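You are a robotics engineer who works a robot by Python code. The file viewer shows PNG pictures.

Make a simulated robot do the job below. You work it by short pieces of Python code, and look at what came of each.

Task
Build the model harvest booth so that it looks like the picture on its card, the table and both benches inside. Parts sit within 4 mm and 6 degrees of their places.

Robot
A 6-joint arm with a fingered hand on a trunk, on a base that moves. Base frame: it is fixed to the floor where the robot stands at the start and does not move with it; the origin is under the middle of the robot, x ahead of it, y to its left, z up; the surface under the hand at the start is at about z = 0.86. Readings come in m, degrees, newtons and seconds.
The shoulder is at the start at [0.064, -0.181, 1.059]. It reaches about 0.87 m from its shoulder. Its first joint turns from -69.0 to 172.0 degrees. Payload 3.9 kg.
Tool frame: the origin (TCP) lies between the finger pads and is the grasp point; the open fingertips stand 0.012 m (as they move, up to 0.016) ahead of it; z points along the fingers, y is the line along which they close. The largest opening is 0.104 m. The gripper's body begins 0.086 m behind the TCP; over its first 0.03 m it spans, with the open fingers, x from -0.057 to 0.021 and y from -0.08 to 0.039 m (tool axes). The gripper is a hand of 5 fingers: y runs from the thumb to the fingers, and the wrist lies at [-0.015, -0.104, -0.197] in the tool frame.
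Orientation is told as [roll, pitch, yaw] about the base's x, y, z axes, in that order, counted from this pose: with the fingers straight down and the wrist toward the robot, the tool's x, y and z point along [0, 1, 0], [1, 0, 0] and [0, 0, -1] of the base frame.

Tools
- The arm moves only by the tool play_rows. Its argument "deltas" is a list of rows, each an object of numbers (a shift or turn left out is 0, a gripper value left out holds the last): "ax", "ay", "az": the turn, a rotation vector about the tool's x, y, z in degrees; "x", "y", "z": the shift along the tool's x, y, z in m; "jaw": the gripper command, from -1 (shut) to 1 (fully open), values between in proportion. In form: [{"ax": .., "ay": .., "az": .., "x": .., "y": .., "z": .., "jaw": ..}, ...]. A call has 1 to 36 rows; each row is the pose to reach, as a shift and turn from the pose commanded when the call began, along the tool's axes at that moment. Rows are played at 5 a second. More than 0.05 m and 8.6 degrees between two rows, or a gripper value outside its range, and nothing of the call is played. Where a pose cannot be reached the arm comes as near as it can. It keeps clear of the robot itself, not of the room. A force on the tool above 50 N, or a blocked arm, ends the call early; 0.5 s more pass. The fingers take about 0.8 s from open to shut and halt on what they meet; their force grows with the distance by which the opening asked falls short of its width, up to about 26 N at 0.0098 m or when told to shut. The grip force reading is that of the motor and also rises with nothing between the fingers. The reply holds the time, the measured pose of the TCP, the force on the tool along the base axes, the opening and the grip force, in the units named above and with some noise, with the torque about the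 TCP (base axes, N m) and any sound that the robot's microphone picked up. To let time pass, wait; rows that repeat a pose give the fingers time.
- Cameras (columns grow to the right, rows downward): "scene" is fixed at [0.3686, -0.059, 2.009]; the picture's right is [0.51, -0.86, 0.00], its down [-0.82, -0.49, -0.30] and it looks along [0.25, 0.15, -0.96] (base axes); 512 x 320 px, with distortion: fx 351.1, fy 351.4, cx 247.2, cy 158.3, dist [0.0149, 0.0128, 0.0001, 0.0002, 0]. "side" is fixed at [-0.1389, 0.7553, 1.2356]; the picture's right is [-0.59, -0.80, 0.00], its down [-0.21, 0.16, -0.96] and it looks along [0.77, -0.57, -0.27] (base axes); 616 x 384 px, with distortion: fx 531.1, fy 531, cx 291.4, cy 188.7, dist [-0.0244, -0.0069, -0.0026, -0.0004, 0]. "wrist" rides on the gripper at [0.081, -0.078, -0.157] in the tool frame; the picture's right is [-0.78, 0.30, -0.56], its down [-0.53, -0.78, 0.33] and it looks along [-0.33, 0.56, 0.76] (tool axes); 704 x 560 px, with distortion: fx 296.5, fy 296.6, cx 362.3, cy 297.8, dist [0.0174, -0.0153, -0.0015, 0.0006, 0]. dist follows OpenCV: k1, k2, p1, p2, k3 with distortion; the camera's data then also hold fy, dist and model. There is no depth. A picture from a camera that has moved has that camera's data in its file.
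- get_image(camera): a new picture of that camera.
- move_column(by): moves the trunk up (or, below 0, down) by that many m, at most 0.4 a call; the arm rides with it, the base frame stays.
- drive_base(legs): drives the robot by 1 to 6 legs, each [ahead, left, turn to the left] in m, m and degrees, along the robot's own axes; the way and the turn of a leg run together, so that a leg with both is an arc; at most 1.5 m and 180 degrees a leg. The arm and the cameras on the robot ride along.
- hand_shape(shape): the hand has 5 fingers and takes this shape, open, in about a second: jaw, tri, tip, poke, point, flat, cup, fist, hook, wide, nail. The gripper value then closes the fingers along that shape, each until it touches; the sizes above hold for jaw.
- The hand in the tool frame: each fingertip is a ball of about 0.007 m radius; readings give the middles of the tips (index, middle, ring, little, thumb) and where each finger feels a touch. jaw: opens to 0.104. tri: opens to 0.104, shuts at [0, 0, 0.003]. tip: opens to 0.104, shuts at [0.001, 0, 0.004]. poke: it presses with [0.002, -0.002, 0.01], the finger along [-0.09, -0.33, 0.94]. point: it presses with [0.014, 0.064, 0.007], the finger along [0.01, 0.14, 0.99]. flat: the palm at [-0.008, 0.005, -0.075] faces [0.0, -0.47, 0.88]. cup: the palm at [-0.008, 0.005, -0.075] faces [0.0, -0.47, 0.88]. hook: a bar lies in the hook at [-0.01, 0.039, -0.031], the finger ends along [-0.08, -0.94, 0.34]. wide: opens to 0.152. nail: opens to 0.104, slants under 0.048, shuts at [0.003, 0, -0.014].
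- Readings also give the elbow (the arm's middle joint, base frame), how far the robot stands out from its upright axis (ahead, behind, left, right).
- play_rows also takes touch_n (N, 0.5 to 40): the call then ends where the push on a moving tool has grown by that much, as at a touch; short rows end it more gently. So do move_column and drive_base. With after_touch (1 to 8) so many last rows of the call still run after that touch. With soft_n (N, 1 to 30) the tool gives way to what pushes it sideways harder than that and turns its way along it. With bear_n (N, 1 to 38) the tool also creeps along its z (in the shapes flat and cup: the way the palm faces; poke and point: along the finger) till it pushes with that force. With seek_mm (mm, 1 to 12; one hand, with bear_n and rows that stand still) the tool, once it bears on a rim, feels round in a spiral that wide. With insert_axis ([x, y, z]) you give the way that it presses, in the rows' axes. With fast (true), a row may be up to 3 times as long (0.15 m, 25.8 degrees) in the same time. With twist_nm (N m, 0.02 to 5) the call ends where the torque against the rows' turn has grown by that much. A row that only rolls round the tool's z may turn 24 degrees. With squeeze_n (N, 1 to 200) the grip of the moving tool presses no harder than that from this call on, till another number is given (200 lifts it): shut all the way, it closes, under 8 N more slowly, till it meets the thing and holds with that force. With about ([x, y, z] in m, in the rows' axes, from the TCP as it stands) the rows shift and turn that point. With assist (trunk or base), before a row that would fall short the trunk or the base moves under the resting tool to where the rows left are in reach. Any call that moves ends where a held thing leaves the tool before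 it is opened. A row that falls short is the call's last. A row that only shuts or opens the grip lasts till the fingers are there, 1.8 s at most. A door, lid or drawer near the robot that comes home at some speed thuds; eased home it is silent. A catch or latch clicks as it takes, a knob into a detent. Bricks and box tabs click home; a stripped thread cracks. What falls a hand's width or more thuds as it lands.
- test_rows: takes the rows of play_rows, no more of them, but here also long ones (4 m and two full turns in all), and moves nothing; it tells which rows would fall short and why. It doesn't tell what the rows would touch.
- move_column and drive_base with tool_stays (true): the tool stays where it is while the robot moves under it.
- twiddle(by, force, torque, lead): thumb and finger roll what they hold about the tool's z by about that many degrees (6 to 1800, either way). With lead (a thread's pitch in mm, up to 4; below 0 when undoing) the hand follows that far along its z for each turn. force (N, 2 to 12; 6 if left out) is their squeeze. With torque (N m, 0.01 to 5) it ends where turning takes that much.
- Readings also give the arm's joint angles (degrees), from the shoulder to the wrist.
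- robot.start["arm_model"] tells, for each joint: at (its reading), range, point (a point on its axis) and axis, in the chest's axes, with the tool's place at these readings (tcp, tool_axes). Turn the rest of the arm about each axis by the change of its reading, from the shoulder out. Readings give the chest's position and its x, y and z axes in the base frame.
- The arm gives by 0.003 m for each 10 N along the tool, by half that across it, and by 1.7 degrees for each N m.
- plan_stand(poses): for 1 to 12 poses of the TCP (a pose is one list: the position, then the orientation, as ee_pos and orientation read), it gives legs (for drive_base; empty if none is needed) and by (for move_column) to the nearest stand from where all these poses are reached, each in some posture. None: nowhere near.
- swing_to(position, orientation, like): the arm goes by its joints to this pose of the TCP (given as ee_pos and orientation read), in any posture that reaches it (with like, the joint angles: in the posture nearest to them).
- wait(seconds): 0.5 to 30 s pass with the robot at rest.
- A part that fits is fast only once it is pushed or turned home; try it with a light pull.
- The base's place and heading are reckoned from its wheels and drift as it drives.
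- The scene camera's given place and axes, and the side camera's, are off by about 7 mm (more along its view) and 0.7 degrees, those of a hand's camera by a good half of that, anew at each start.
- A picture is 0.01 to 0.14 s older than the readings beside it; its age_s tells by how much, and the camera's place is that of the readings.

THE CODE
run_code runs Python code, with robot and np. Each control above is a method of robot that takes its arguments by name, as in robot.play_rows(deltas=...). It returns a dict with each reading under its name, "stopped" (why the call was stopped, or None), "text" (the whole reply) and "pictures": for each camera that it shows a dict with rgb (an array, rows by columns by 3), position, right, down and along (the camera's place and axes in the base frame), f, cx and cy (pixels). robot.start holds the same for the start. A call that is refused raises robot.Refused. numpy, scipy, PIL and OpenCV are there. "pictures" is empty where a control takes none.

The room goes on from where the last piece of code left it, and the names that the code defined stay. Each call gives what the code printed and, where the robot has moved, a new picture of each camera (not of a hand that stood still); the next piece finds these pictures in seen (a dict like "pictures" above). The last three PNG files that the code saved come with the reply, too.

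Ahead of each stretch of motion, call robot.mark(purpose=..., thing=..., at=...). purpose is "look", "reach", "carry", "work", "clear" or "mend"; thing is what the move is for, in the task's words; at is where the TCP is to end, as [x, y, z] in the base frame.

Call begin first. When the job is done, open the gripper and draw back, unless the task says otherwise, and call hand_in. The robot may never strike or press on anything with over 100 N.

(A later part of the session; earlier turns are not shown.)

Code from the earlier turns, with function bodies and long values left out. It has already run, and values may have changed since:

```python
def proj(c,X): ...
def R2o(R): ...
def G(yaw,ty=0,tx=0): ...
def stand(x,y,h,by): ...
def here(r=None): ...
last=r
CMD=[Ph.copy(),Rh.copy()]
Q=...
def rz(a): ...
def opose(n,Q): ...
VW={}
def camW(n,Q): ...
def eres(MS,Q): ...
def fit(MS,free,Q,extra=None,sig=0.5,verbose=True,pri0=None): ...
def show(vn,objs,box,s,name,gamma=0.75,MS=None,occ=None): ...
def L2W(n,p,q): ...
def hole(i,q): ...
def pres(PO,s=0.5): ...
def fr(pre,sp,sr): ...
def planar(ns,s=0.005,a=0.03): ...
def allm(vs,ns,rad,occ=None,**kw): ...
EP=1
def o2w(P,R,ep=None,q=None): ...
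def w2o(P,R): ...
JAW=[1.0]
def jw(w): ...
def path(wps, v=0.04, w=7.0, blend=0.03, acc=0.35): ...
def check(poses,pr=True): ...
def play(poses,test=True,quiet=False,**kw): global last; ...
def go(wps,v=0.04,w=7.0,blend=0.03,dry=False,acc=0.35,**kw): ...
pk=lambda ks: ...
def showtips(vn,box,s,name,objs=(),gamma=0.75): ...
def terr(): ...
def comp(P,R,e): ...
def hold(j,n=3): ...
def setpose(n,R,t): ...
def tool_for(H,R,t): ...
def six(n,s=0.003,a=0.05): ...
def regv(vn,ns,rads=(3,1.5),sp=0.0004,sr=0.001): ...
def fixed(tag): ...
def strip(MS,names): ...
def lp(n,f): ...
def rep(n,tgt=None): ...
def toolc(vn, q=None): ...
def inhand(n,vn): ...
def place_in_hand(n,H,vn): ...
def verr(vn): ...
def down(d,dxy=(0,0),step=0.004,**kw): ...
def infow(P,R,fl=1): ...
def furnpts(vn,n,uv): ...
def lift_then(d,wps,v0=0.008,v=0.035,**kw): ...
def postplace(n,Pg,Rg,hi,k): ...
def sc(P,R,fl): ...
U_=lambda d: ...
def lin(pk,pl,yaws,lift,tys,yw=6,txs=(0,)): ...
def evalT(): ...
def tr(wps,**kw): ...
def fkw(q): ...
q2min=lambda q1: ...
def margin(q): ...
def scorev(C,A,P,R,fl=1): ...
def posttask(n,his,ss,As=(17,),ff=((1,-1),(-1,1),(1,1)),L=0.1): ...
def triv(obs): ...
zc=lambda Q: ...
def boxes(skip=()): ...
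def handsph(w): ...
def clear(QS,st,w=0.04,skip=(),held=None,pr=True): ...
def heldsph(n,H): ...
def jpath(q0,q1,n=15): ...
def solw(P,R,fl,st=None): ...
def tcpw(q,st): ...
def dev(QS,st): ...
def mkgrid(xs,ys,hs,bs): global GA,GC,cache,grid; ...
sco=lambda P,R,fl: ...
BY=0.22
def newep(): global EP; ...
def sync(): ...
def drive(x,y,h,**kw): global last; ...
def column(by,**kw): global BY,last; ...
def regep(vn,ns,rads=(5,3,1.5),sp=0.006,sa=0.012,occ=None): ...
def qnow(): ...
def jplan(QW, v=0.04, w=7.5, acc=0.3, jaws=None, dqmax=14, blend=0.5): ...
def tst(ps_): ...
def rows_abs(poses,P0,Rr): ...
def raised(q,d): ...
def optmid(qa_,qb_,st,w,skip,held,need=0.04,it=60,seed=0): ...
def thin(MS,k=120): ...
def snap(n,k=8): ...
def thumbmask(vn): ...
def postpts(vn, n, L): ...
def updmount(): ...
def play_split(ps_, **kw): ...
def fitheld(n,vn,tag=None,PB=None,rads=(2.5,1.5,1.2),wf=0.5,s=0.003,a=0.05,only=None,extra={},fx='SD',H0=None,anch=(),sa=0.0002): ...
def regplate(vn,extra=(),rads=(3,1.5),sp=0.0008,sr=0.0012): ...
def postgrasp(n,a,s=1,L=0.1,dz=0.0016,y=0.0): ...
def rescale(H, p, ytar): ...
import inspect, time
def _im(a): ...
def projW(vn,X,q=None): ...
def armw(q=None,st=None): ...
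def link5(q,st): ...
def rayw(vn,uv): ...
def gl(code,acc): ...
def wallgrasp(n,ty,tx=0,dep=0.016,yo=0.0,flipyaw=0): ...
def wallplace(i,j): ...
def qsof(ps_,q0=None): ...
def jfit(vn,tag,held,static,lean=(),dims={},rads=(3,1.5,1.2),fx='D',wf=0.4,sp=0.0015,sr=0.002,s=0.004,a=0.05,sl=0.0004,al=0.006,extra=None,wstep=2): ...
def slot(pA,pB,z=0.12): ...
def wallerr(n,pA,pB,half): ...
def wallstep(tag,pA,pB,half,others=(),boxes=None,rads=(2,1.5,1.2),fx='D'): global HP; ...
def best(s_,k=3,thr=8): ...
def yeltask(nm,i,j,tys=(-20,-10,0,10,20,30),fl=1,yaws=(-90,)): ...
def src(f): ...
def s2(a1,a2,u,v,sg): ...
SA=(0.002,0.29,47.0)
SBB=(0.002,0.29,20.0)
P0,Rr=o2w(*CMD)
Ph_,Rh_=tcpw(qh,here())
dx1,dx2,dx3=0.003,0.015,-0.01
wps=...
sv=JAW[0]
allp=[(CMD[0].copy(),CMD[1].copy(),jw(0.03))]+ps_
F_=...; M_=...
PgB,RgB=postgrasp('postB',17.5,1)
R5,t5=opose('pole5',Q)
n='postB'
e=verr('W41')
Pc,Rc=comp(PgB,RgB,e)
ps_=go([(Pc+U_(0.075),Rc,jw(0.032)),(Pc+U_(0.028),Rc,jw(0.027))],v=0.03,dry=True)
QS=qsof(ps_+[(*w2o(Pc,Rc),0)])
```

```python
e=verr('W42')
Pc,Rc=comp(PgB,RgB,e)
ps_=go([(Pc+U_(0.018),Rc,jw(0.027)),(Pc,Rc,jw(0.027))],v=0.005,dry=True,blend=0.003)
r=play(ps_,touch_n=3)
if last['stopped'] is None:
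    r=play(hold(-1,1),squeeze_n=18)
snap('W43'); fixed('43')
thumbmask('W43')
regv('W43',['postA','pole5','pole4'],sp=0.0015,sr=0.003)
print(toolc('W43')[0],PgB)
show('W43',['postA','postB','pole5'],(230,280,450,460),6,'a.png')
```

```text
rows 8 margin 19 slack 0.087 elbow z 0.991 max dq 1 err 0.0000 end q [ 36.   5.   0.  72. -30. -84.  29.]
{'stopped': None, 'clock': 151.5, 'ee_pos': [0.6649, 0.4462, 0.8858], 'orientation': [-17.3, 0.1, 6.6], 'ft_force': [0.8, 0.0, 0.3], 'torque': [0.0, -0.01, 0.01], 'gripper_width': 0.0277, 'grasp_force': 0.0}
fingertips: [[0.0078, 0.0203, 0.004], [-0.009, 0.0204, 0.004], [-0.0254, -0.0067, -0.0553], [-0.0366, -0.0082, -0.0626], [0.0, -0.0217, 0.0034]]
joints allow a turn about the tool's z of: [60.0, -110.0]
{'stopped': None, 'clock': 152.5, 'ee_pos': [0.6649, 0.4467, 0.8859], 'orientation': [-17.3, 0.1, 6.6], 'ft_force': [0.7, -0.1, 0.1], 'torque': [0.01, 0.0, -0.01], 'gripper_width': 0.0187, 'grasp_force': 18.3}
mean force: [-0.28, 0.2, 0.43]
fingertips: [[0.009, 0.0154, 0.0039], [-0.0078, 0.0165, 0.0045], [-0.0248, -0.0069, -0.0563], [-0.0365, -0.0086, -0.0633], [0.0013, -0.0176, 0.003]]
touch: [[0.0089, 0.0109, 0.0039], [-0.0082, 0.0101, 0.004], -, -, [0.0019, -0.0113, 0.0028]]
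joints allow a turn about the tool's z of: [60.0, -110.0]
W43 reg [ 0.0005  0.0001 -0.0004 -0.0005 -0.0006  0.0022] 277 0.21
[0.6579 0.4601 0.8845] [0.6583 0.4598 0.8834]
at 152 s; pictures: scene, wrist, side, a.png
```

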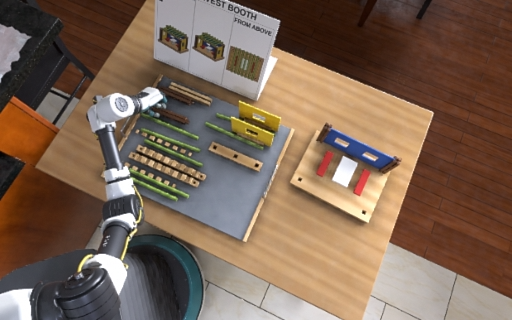

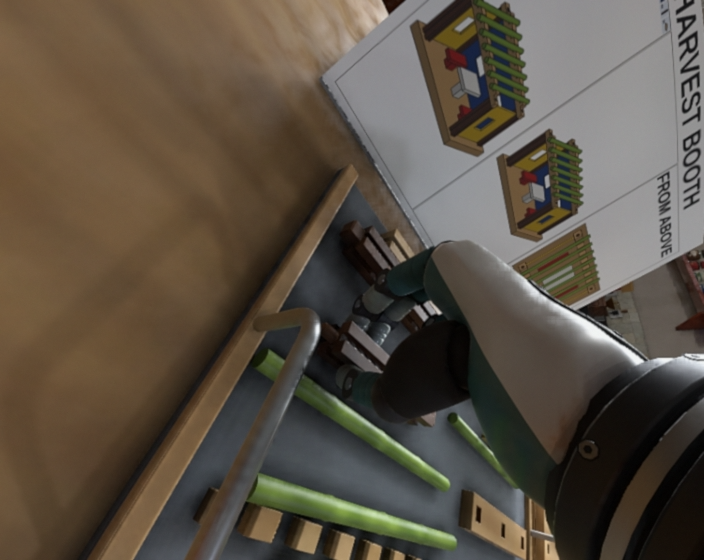

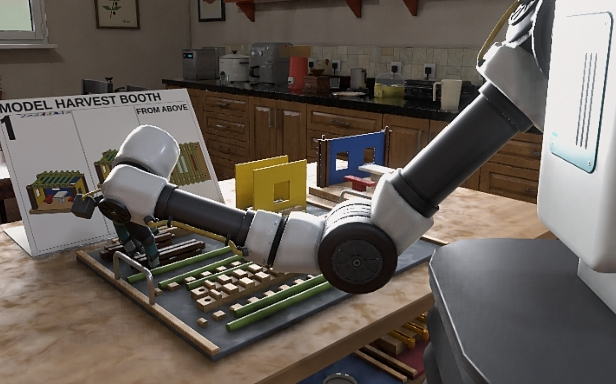

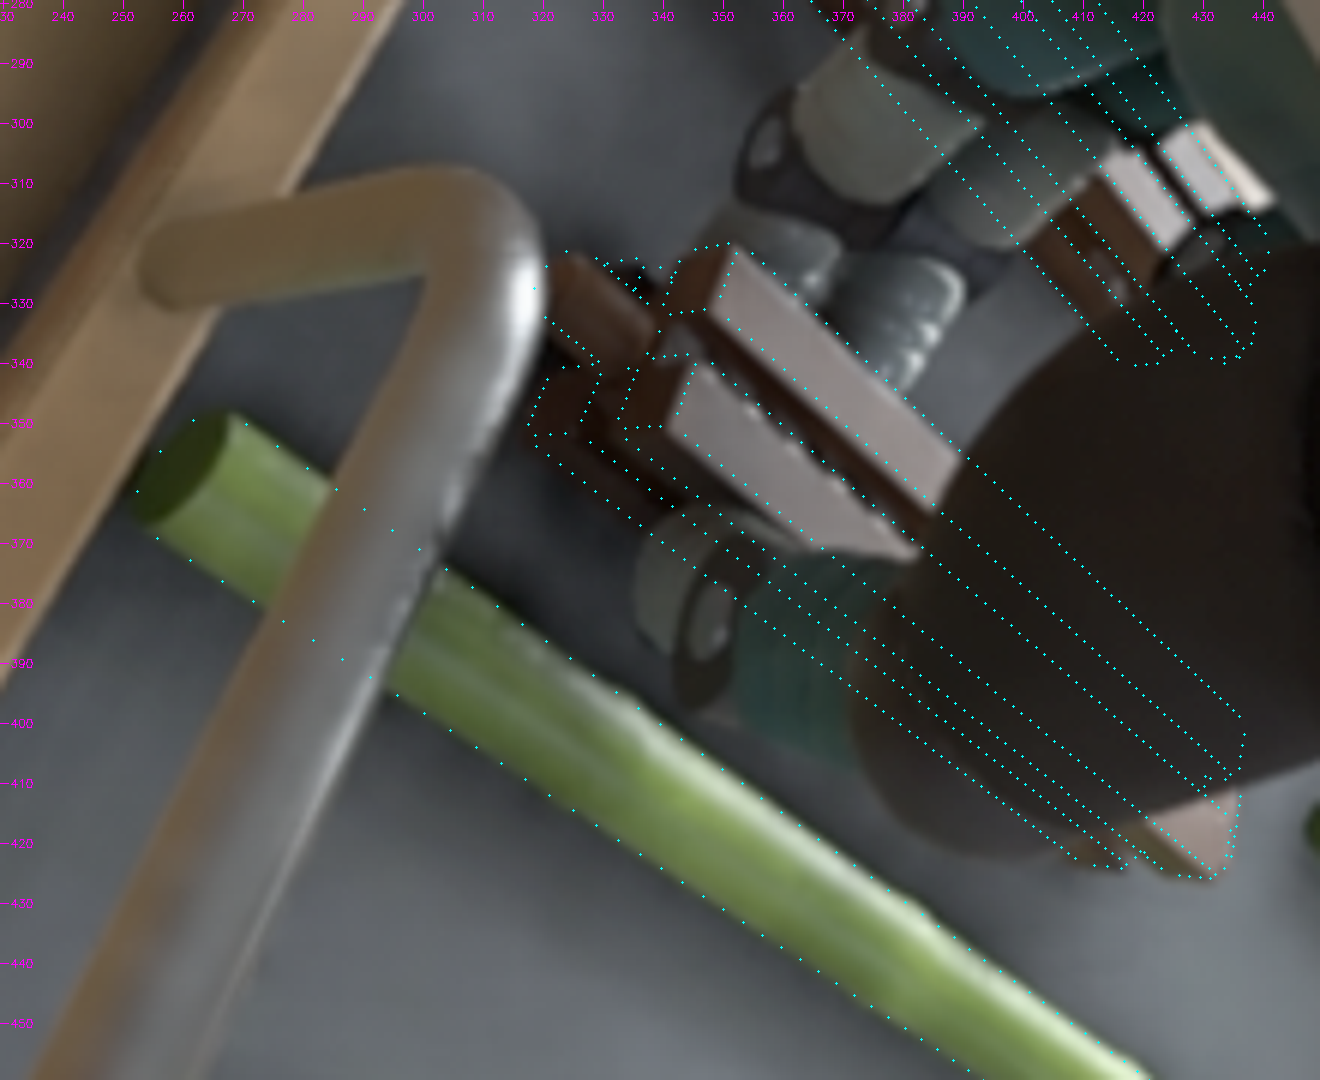

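```python
H0_=inhand(n,'W43')
HP=fitheld(n,'W43',None,H0=H0_,anch=[((0,0,0.1),0.0005)],rads=(1.5,1.2,1.0),s=0.001,a=0.02)
print(H0_,HP)
Rpo=rz(Q['plate.a']+np.pi)
Pp,Rp=tool_for(HP,Rpo,hole(0,Q)); print(Pp,R2o(Rp))
stB=stand(*SBB,0.175)
q_pl=solw(Pp+U_(0.025),Rp,1,stB); print(q_pl)
P0,Rr=o2w(*CMD)
q_l=solw(P0+U_(0.03),Rr,1); q_l2=solw(P0+U_(0.08)+np.array([-0.01,-0.02,0]),Rr,1); print(q_l,q_l2)
hs_=heldsph(n,HP)
def drivecl(q,S_,w,skip,held,by=None):
    x0,y0,h0=last['robot x, y, heading']; bestd={}
    for t in np.linspace(0,1,12):
        st_=stand(x0+(S_[0]-x0)*t,y0+(S_[1]-y0)*t,h0+(S_[2]-h0)*t,BY if by is None else by)
        for k,v in clear([q],st_,w,skip=skip,held=held,pr=False).items():
            if k not in bestd or v[0]<bestd[k][0]: bestd[k]=(v[0],v[1],round(t,2))
    print('  drive',{k:v for k,v in bestd.items() if v[0]<0.05}); return bestd
for f_ in (0.3,0.5,0.7):
  for up_ in (0.03,0.07):
    qm=raised(q_l2+(q_pl-q_l2)*f_,up_)
    print(f_,up_,np.round(qm),np.round(tcpw(qm,here())[0],3),np.round(tcpw(qm,stB)[0],3))
    clear(jpath(q_l2,qm),here(),0.02,skip=(n,),held=hs_); drivecl(qm,SBB,0.02,(n,),hs_); clear(jpath(qm,raised(q_pl,0.025)),stB,0.02,skip=(n,),held=hs_)
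```

```text
W43:89/0.30 sd [0.0002 0.0003 0.0002 0.002  0.003  0.0093]
postB [0.6709 0.3596 0.8785] [-94.34 -89.21  11.9 ]
(array([[-0.298 ,  0.0009,  0.9546],
       [ 0.0002,  1.    , -0.0009],
       [-0.9546, -0.    , -0.298 ]]), array([-0.0951,  0.0004,  0.0358])) (array([[-0.297 ,  0.0039,  0.9549],
       [ 0.0139,  0.9999,  0.0002],
       [-0.9548,  0.0134, -0.297 ]]), array([-0.095 , -0.0004,  0.036 ]))
[ 0.6812 -0.0819  0.9808] [ 72.7214  -0.0133 -88.9329]
[  4.8094  39.9981   0.      92.1558 -31.865  -61.4576 157.5332]
[ 37.7104   5.5234   0.      74.4032 -29.3738 -87.8301  26.8782] [ 38.1433   7.1408   0.      83.9211 -27.9752 -96.3939  21.7973]
0.3 0.03 [ 38.  15.   0.  77. -31. -84.  61.] [0.733 0.405 0.977] [0.705 0.055 0.967]
  clear {}
  drive {'thumb': (-0.001, 'yelN', np.float64(0.64)), 'fing': (-0.008, 'yelN', np.float64(0.73)), 'ring': (-0.003, 'yelN', np.float64(0.55)), 'palm': (0.04, 'yelN', np.float64(0.55)), 'held': (-0.015, 'yelN', np.float64(0.55))}
  clear {'thumb': (0.034, 'yelN', 2), 'fing': (0.015, 'yelN', 0), 'held': (-0.005, 'handleR', 1)}
0.3 0.07 [ 52.  13.   0.  60. -34. -80.  61.] [0.773 0.446 1.017] [0.759 0.074 1.006]
  clear {}
  drive {'thumb': (0.006, 'yelN', np.float64(1.0)), 'fing': (0.013, 'yelF', np.float64(0.64)), 'ring': (0.037, 'yelF', np.float64(0.55)), 'held': (-0.015, 'yelN', np.float64(0.82))}
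  clear {'thumb': (-0.001, 'yelN', 2), 'fing': (0.021, 'yelN', 0), 'ring': (0.038, 'yelN', 0), 'held': (-0.006, 'yelN', 0)}
0.5 0.03 [ 32.  21.   0.  79. -32. -78.  86.] [0.765 0.365 0.985] [0.715 0.005 0.975]
  clear {'held': (0.024, 'pole7', 14)}
  drive {'thumb': (-0.01, 'yelN', np.float64(0.64)), 'fing': (-0.003, 'yelN', np.float64(0.73)), 'ring': (-0.005, 'yelN', np.float64(0.55)), 'palm': (0.032, 'yelN', np.float64(0.36)), 'held': (-0.014, 'yelN', np.float64(0.27))}
  clear {'held': (0.006, 'plate', 5)}
0.5 0.07 [ 45.  18.   0.  64. -36. -74.  84.] [0.805 0.406 1.025] [0.769 0.024 1.014]
  clear {}
  drive {'thumb': (0.012, 'yelF', np.float64(0.64)), 'fing': (0.02, 'yelF', np.float64(0.73)), 'ring': (0.033, 'yelF', np.float64(0.45)), 'held': (-0.015, 'yelN', np.float64(0.73))}
  clear {'thumb': (0.026, 'yelN', 0), 'held': (0.02, 'plate', 8)}
0.7 0.03 [ 25.  27.   0.  82. -33. -71. 112.] [0.788 0.333 1.004] [ 0.722 -0.034  0.995]
  clear {'held': (0.015, 'pole7', 12)}
  drive {'thumb': (0.001, 'yelF', np.float64(0.36)), 'fing': (-0.002, 'yelF', np.float64(0.27)), 'ring': (-0.004, 'yelN', np.float64(0.45)), 'palm': (0.028, 'yelN', np.float64(0.27)), 'held': (-0.015, 'yelN', np.float64(0.55))}
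  clear {'held': (0.009, 'plate', 0)}
0.7 0.07 [ 40.  23.   0.  69. -36. -68. 108.] [0.828 0.374 1.044] [ 0.776 -0.015  1.034]
  clear {}
  drive {'thumb': (0.034, 'yelF', np.float64(0.73)), 'fing': (0.037, 'yelF', np.float64(0.73)), 'ring': (0.035, 'yelF', np.float64(0.27)), 'held': (-0.015, 'yelF', np.float64(0.64))}
  clear {'held': (0.03, 'plate', 9)}
at 152 s; pictures: none, as the robot has not moved
```

```python
from scipy.spatial.transform import Rotation as Rot, Slerp
def slerp(Ra,Rb,f): return Slerp([0,1],Rot.from_matrix(np.array([Ra,Rb])))(f).as_matrix()
Pl_,Rl_=tcpw(q_l2,stB); print(Pl_,R2o(Rl_))
q_hov=solw(Pp+U_(0.055)+np.array([-0.02,0.0,0]),Rp,1,stB)
for f_,Pm in ((0.15,(0.63,0.10,1.0)),(0.3,(0.63,0.08,1.02)),(0.5,(0.63,0.05,1.04))):
    Rm_=slerp(Rl_,Rp,f_); qm=solw(np.array(Pm),Rm_,1,stB)
    if qm is None: print(f_,None); continue
    print(f_,np.round(qm),margin(qm),np.round(tcpw(qm,here())[0],3))
    clear(jpath(q_l2,qm),here(),0.02,skip=(n,),held=hs_); drivecl(qm,SBB,0.02,(n,),hs_); clear(jpath(qm,q_hov),stB,0.02,skip=(n,),held=hs_)
    print([np.round(tcpw(q,stB)[0],3).tolist() for q in jpath(qm,q_hov,5)])
```

```text
[0.6424 0.1238 0.9555] [-18.3626   0.592  -19.1512]
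0.15 [  34.   13.    0.   99.  -22. -100.   33.] 14.989460745123665 [0.646 0.411 1.009]
  clear {}
  drive {'fing': (0.044, 'yelN', np.float64(0.64)), 'held': (0.042, 'handleR', np.float64(1.0))}
  clear {'held': (0.008, 'handleR', 3)}
[[0.63, 0.1, 1.0], [0.645, 0.037, 0.987], [0.655, -0.019, 0.993], [0.66, -0.06, 1.012], [0.661, -0.082, 1.036]]
0.3 [ 29.  19.   0. 107. -18. -98.  50.] 17.35709975225221 [0.655 0.393 1.029]
  clear {}
  drive {'held': (0.039, 'handleR', np.float64(1.0))}
  clear {'held': (0.012, 'handleR', 4)}
[[0.63, 0.08, 1.02], [0.644, 0.028, 1.01], [0.654, -0.019, 1.012], [0.659, -0.056, 1.022], [0.661, -0.082, 1.036]]
0.5 [ 20.  28.   0. 114. -15. -91.  77.] 23.602385135052813 [0.668 0.366 1.049]
  clear {}
  drive {'elbow': (0.049, 'tabletop', np.float64(0.0)), 'held': (0.032, 'handleR', np.float64(1.0))}
  clear {'held': (0.017, 'handleR', 4)}
[[0.63, 0.05, 1.04], [0.643, 0.013, 1.033], [0.652, -0.023, 1.031], [0.658, -0.055, 1.033], [0.661, -0.082, 1.036]]
at 152 s; pictures: none, as the robot has not moved
```

```python
qm=solw(np.array((0.63,0.05,1.06)),slerp(Rl_,Rp,0.5),1,stB)
pl_=path([(*w2o(P0+U_(0.025),Rr),-1)],v=0.008)[:-1]
q_l=solw(P0+U_(0.022),Rr,1)
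QS,ps_=jplan([q_l,q_l2,qm],v=0.04,w=7.0,jaws=[-1,-1,-1])
allp=list(pl_)+list(ps_)
clear(QS,here(),0.02,skip=(n,),held=hs_); d_=drivecl(qm,SBB,0.02,(n,),hs_)
print([np.round(o2w(p_[0],p_[1])[0][2],3) for p_ in allp])
check(allp)
robot.mark(purpose="carry",thing="post",at=[float(v) for v in w2o(Pp,Rp)[0]])
r=play(allp)
if last['stopped'] is None:
    drive(*SBB); sync()
    snap('W44'); fixed('44')
    place_in_hand(n,HP,'W44'); thumbmask('W44')
    show('W44',[n,'plate','post1','post2','blue','yelN','yelF'],(0,0,704,560),2,'a.png')
    print(last['joint angles'])
```

```text
clear {'thumb': (0.029, 'pole5', 0), 'held': (0.028, 'pole5', 0)}
  drive {}
[np.float64(0.887), np.float64(0.892), np.float64(0.898), np.float64(0.904), np.float64(0.908), np.float64(0.918), np.float64(0.939), np.float64(0.965), np.float64(0.977), np.float64(0.986), np.float64(0.996), np.float64(1.008), np.float64(1.022), np.float64(1.038), np.float64(1.053), np.float64(1.063), np.float64(1.069)]
rows 17 margin 19 slack 0.088 elbow z 0.982 max dq 7 err 0.0000 end q [ 22.  28.   0. 115. -14. -94.  75.]
{'stopped': None, 'clock': 156.4, 'ee_pos': [0.6742, 0.354, 1.0693], 'orientation': [28.2, -14.6, -28.1], 'ft_force': [0.2, 1.1, -0.3], 'torque': [0.01, 0.02, 0.0], 'gripper_width': 0.0165, 'grasp_force': 18.4}
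fingertips: [[0.0084, 0.0156, 0.0042], [-0.0091, 0.0141, 0.0045], [-0.0246, -0.004, -0.065], [-0.0378, -0.0059, -0.0714], [0.0004, -0.0155, 0.0022]]
touch: [[0.0073, 0.0108, 0.0032], [-0.0091, 0.0105, 0.0038], -, -, [0.0001, -0.0108, 0.0035]]
joints allow a turn about the tool's z of: [40.0, -40.0]
drive None [0.0046, 0.2926, 20.5] [0.636, 0.0513, 1.0693] [28.1, -14.6, -54.2]
[22.8, 27.5, 0.0, 115.6, -14.1, -95.2, 74.0]
at 158 s; pictures: scene, wrist, side, a.png
```

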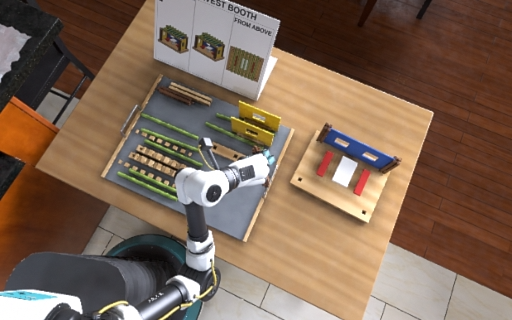

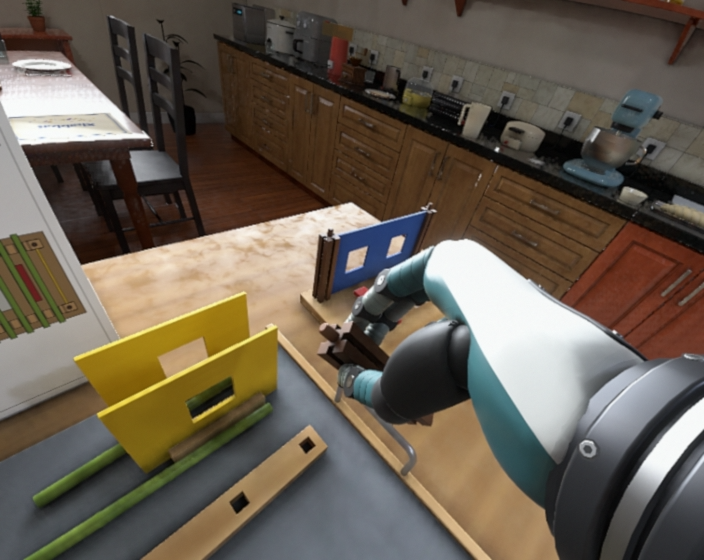

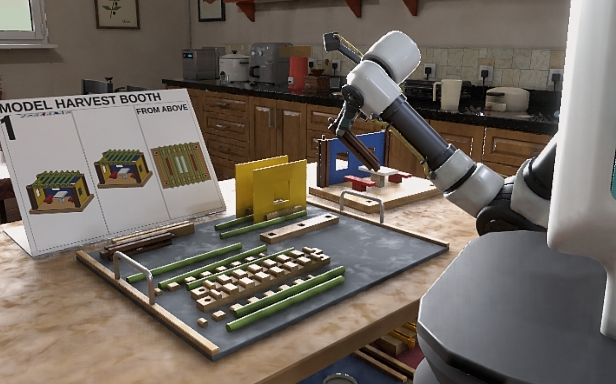

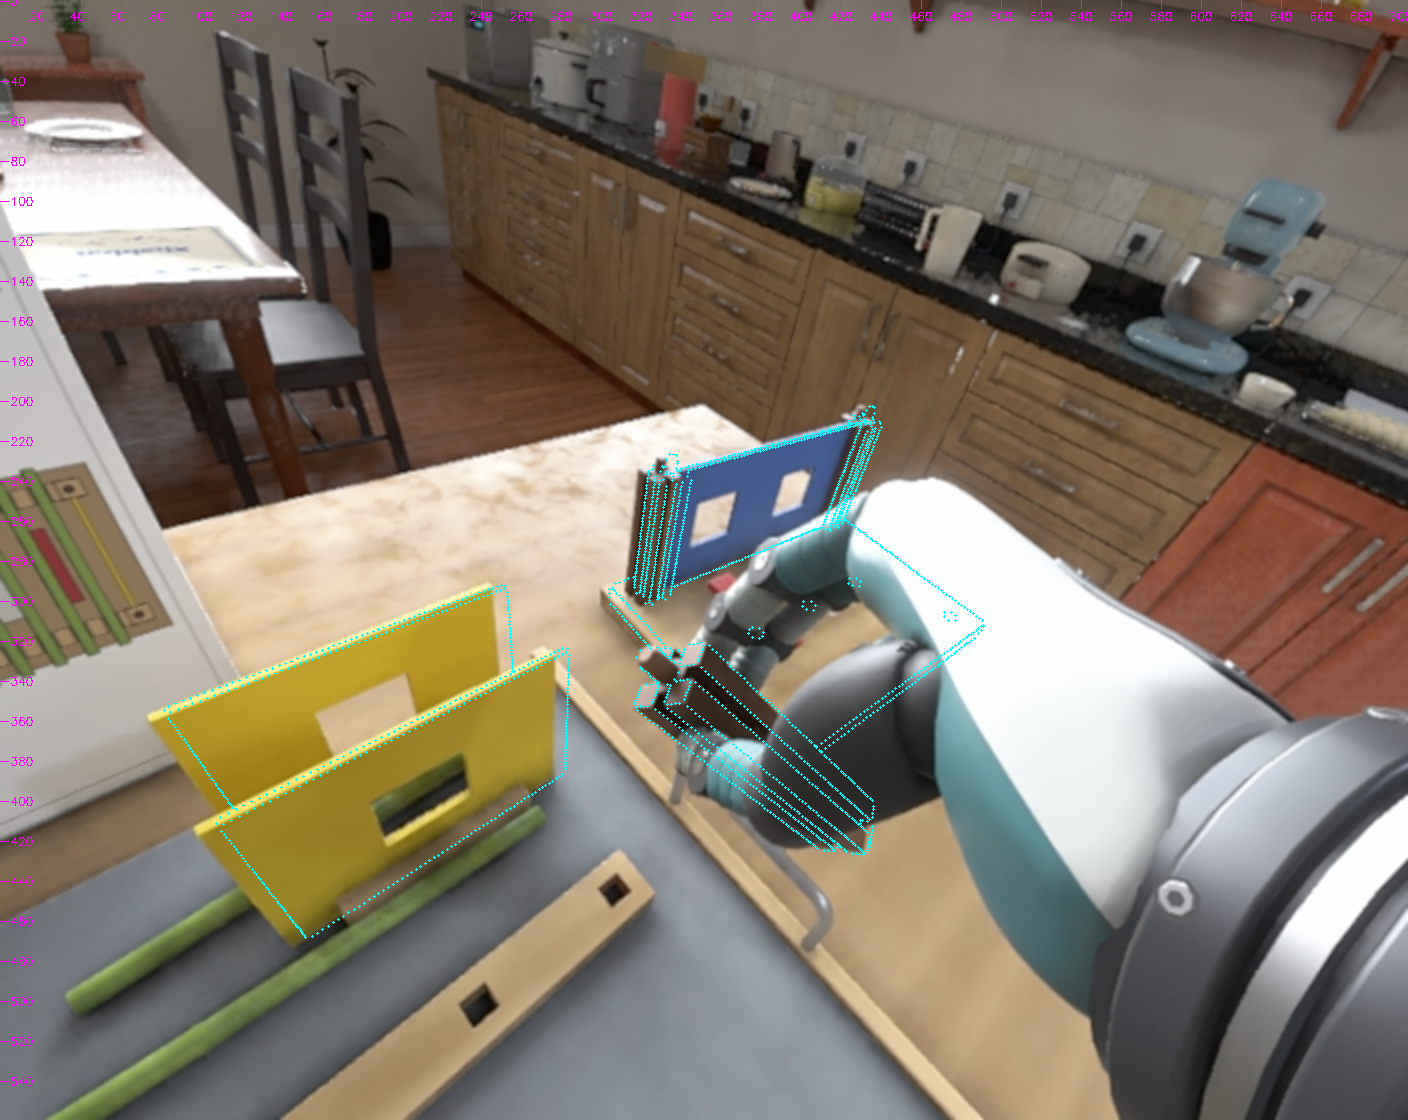

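```python
PB=[('W44',lp('yelN',lambda q:(0,q['wY'],q['wH'])),np.array([99.,414.5])),('W44',lp('yelF',lambda q:(0,q['wY'],q['wH'])),np.array([75.5,357.5])),
    ('W44',lp('yelN',lambda q:(0,-q['wY'],q['wH'])),np.array([275.5,325.5])),('W44',lp('yelF',lambda q:(0,-q['wY'],q['wH'])),np.array([245.,292.5])),
    ('W44',lp('post1',lambda q:(0,0,0.131)),np.array([330.5,229.5]))]
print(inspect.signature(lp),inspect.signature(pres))
fit([],{'E5x':0.01,'E5y':0.01,'E5a':0.03},Q,extra=pres(PB,1.0),verbose=False) if False else None
from scipy.optimize import least_squares
def coarse(vn,PB):
    ep=VW[vn]['ep']; ks=['E%d%s'%(ep,k) for k in 'xya']; x0=np.array([Q[k] for k in ks])
    def f(x):
        q=dict(Q); q.update(zip(ks,x))
        c=camW(vn,q)
        return np.r_[np.concatenate([np.ravel(proj(c,np.array([fn(q)])))-uv for _,fn,uv in PB]),(x-x0)/np.array([0.01,0.01,0.03])]
    s=least_squares(f,x0,x_scale=0.01); Q.update(zip(ks,map(float,s.x))); print(x0,s.x,np.round(s.fun,1))
coarse('W44',PB)
regep('W44',['yelN','yelF','blue','post1','plate'],rads=(2.5,1.5))
place_in_hand(n,HP,'W44')
H44=fitheld(n,'W44',None,H0=HP,anch=[((0,0,0.1),0.0005)],rads=(2,1.5,1.0))
print(H44)
show('W44',[n,'plate','post1','post2','blue','yelN','yelF','pole6','pole7'],(20,190,480,560),3,'a.png')
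```

```text
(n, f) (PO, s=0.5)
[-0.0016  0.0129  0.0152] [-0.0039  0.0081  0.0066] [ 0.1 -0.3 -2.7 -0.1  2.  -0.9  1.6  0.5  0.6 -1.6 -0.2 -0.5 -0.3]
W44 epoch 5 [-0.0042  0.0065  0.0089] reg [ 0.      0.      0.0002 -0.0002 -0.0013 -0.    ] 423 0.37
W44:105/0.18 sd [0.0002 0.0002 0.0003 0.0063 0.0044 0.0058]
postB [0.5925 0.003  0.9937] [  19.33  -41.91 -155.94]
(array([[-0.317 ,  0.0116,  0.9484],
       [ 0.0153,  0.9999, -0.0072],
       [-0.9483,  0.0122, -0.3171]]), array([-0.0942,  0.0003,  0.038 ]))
at 158 s; pictures: a.png
```

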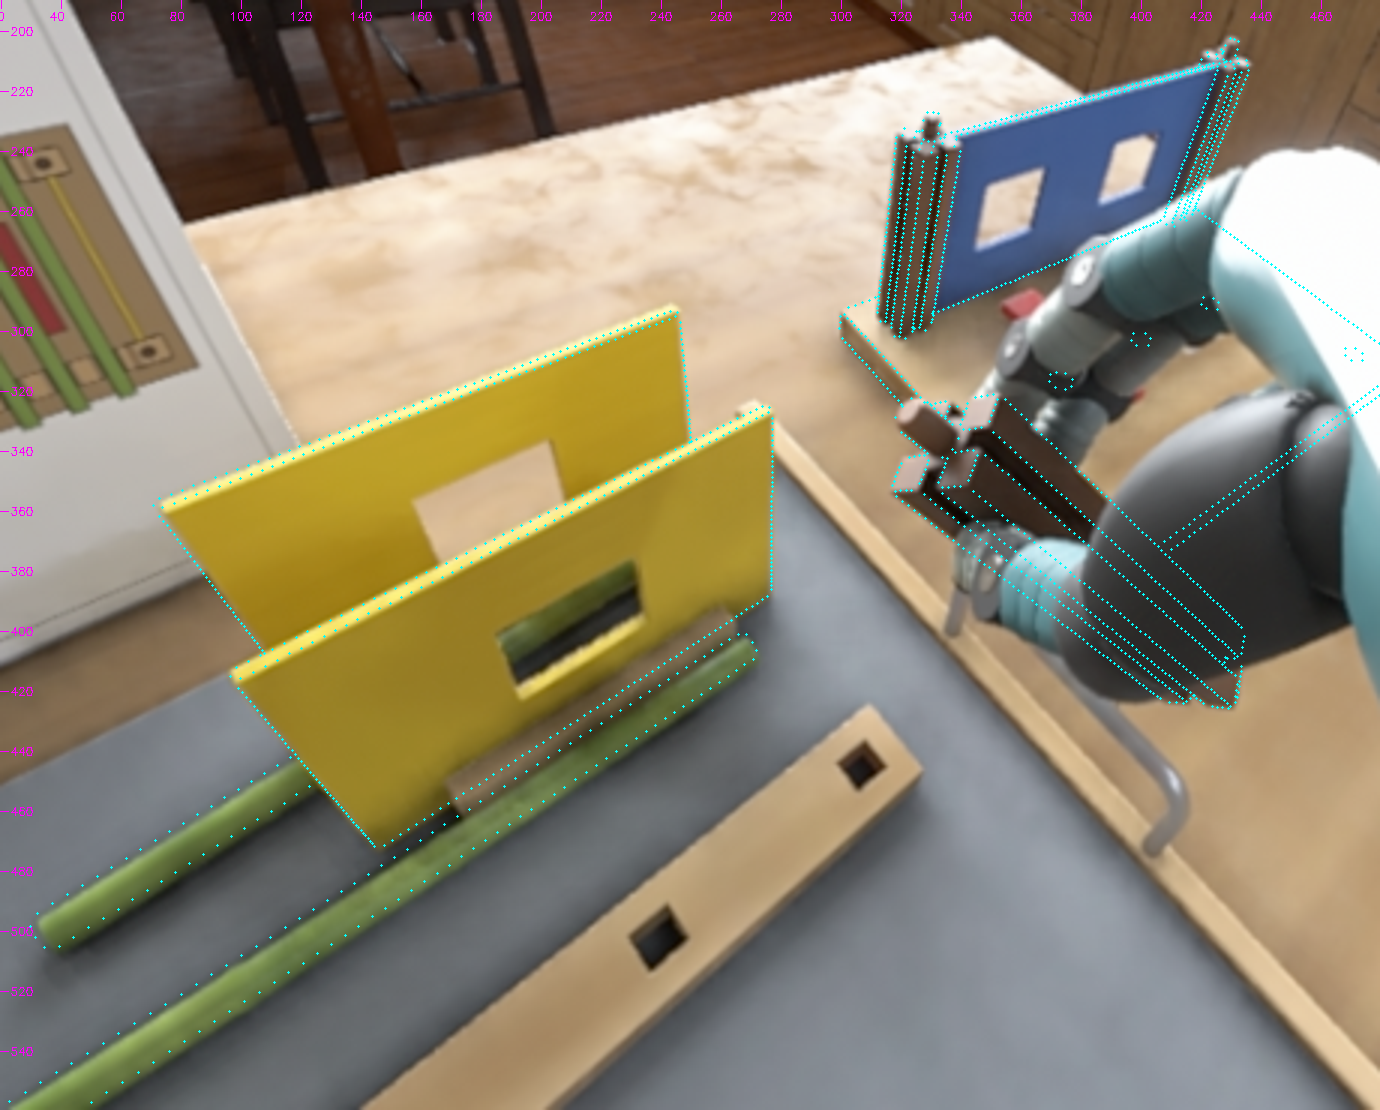

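```python
HP=H44; hs_=heldsph(n,HP)
Pp,Rp=tool_for(HP,Rpo,hole(0,Q))
q1_=solw(Pp+U_(0.062)+np.array([-0.012,0.003,0]),Rp,1); q2_=solw(Pp+U_(0.022),Rp,1)
QS,ps_=jplan([qnow(),q1_,q2_],v=0.035,w=7.0,jaws=[-1,-1,-1])
cl=clear(QS,here(),0.02,skip=(n,),held=hs_); clear([solw(Pp,Rp,1)],here(),0.02,skip=(n,))
check(ps_)
for p_ in ps_: print(np.round(o2w(p_[0],p_[1])[0],3),end=' ')
r=play(ps_)
def poststep(tag,hi,extra=('post1','post2','blue'),s=0.003,box=(395,395,455,445),dbox=None,anchor=0.0003):
    global HP
    vn='W'+tag
    snap(vn); fixed(tag)
    place_in_hand(n,HP,vn); thumbmask(vn)
    regplate(vn,extra=extra,sp=0.0015,sr=0.002)
    place_in_hand(n,HP,vn)
    HP=fitheld(n,vn,None,H0=HP,anch=[((0,0,0.1),anchor)],rads=(2,1.5,1.2,1.0))
    print(np.round(HP[0],4).tolist(),HP[1],'tenon-hole',np.round((L2W(n,(0,0,-0.0106),Q)-hole(hi,Q))*1000,2))
    show(vn,['plate',n]+list(extra),(200,100,704,520),2,'a.png')
    show(vn,['plate',n],box,16,'b.png',gamma=0.6)
    if dbox: show('D'+tag,['plate',n],dbox,10,'c.png')
poststep('45',0,dbox=(330,120,420,220))
```

```text
clear {'held': (0.005, 'plate', 11)}
  clear {}
rows 12 margin 16 slack 0.152 elbow z 0.984 max dq 10 err 0.0000 end q [  4.  40.   0.  92. -30. -62. 156.]
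[0.633 0.052 1.068] [0.637 0.043 1.064] [0.643 0.029 1.06 ] [0.649 0.013 1.056] [ 0.654 -0.003  1.052] [ 0.659 -0.019  1.049] [ 0.663 -0.036  1.047] [ 0.666 -0.052  1.045] [ 0.668 -0.068  1.044] [ 0.673 -0.081  1.031] [ 0.679 -0.082  1.012] [ 0.681 -0.082  1.003] {'stopped': None, 'clock': 161.4, 'ee_pos': [0.6847, -0.0867, 1.0025], 'orientation': [71.5, 0.5, -89.4], 'ft_force': [-0.3, -0.4, -1.2], 'torque': [0.01, 0.05, -0.01], 'gripper_width': 0.0163, 'grasp_force': 17.4}
fingertips: [[0.0093, 0.0144, 0.0036], [-0.0079, 0.0154, 0.0041], [-0.0246, -0.004, -0.065], [-0.0378, -0.0059, -0.0714], [-0.0007, -0.0155, 0.0024]]
touch: [[0.0095, 0.0099, 0.0035], [-0.0079, 0.0106, 0.0042], -, -, [0.0001, -0.0108, 0.0031]]
joints allow a turn about the tool's z of: [30.0, -70.0]
W45 reg [ 0.0021  0.0004 -0.0015  0.001  -0.0007 -0.0019] [('plate', 206, np.float64(0.14)), ('post1', 29, np.float64(0.4)), ('post2', 5, np.float64(0.46)), ('blue', 68, np.float64(0.61))]
W45:120/0.28 sd [0.0002 0.0001 0.0002 0.0083 0.0015 0.0023]
postB [ 0.6877 -0.0799  0.9015] [   0.03   -1.14 -178.13]
[[-0.2998, 0.0124, 0.9539], [0.0151, 0.9999, -0.0082], [-0.9539, 0.012, -0.2999]] [-0.0947  0.0003  0.0363] tenon-hole [ 0.13  1.56 11.39]
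at 161 s; pictures: scene, wrist, side, a.png, b.png, c.png
```

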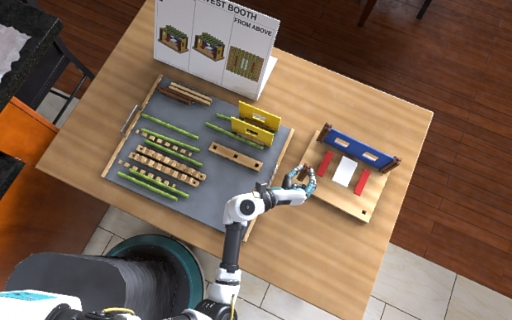

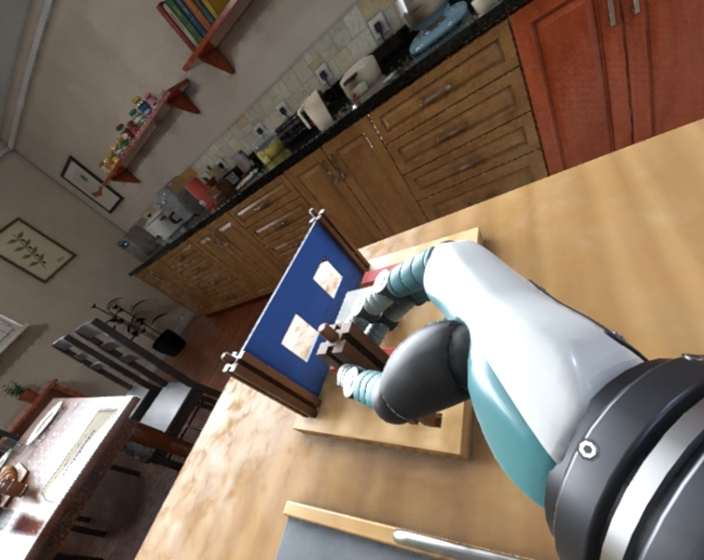

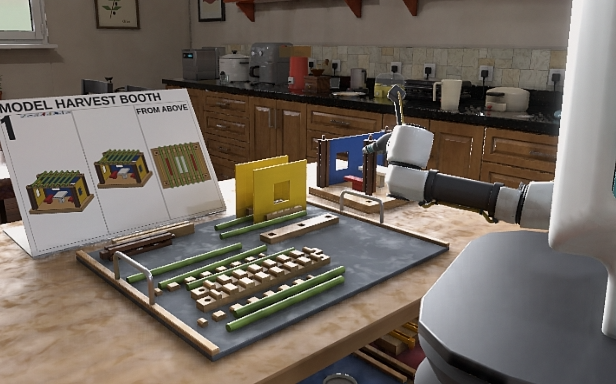

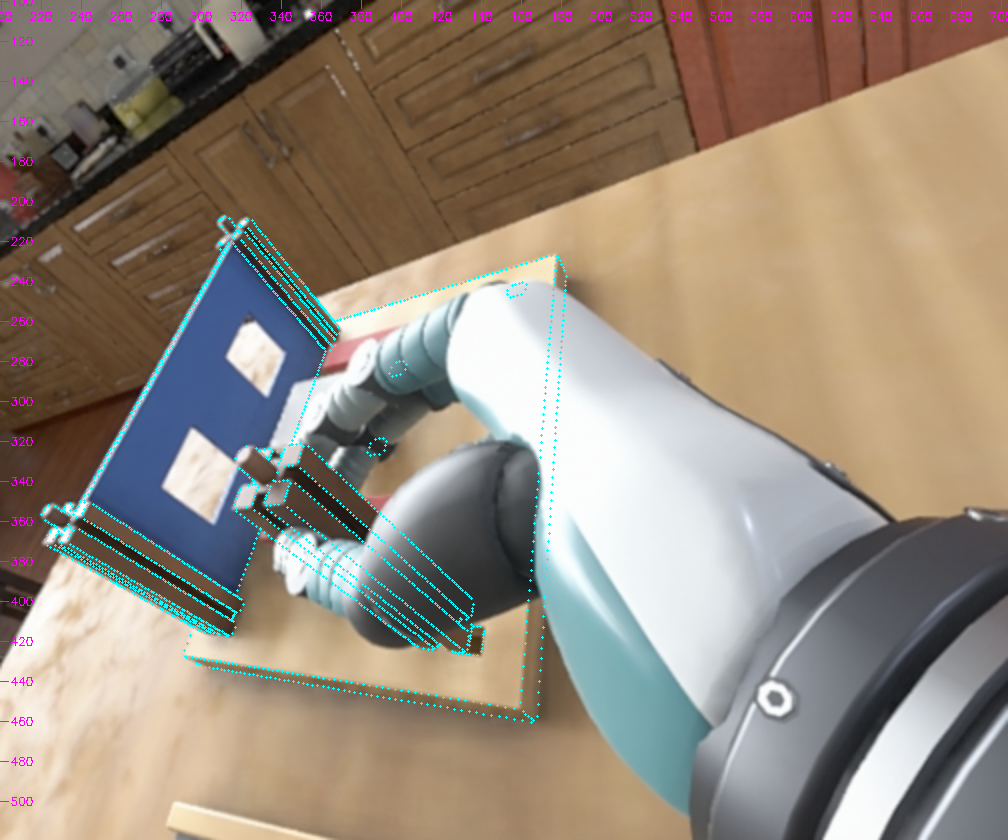

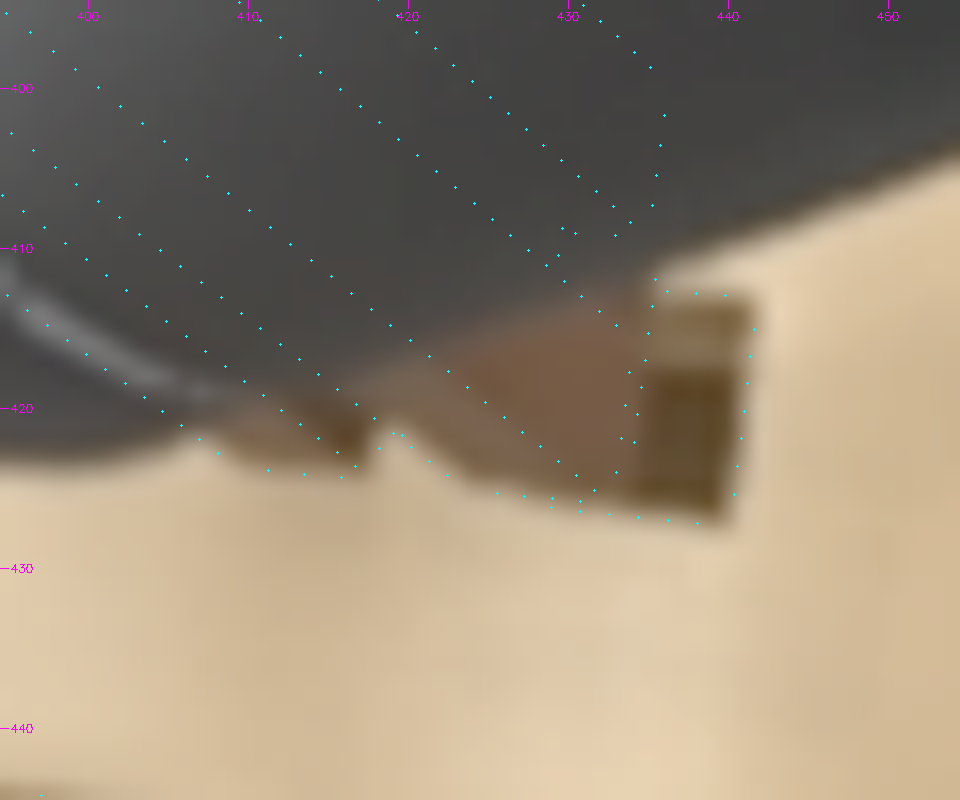

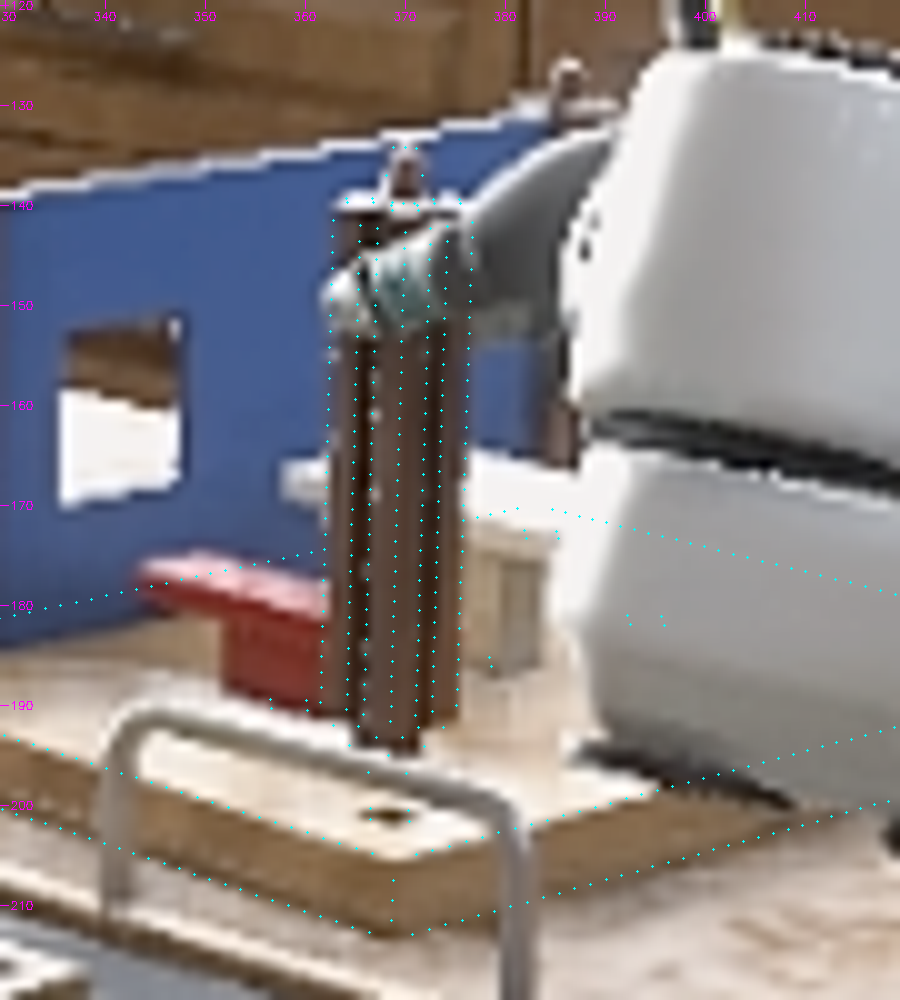

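```python
e=verr('W45')
Pc,Rc=comp(*tool_for(HP,Rpo,hole(0,Q)+U_(0.0135)),e)
r=go([(Pc,Rc,-1)],v=0.005,w=1.0)
poststep('46',0,dbox=(345,130,400,215))
```

```text
rows 4 margin 13 slack 0.147 elbow z 0.994 max dq 2 err 0.0000 end q [  3.  40.   0.  90. -33. -60. 159.]
{'stopped': None, 'clock': 162.6, 'ee_pos': [0.6832, -0.0895, 0.9942], 'orientation': [72.6, 0.6, -89.5], 'ft_force': [-0.2, 0.1, -0.1], 'torque': [0.0, -0.02, -0.01], 'gripper_width': 0.0167, 'grasp_force': 18.0}
fingertips: [[0.0079, 0.0144, 0.0033], [-0.0097, 0.0142, 0.0033], [-0.0246, -0.004, -0.065], [-0.0378, -0.0059, -0.0714], [0.0008, -0.0169, 0.0031]]
touch: [[0.0076, 0.0118, 0.0047], [-0.009, 0.0097, 0.0031], -, -, [0.0012, -0.0121, 0.0029]]
joints allow a turn about the tool's z of: [30.0, -60.0]
W46 reg [ 0.0018 -0.0007 -0.0017  0.001   0.0011 -0.0024] [('plate', 210, np.float64(0.19)), ('post1', 32, np.float64(0.44)), ('post2', 5, np.float64(0.6)), ('blue', 69, np.float64(0.54))]
W46:105/0.27 sd [0.0002 0.0002 0.0002 0.0088 0.0018 0.0022]
postB [ 0.6857 -0.0794  0.8929] [ -1.61  -1.3  179.48]
[[-0.2783, -0.0238, 0.9602], [-0.0265, 0.9995, 0.0171], [-0.9601, -0.0207, -0.2788]] [-0.0952 -0.0021  0.0341] tenon-hole [-1.92  2.39  2.85]
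at 163 s; pictures: scene, wrist, side, a.png, b.png, c.png
```

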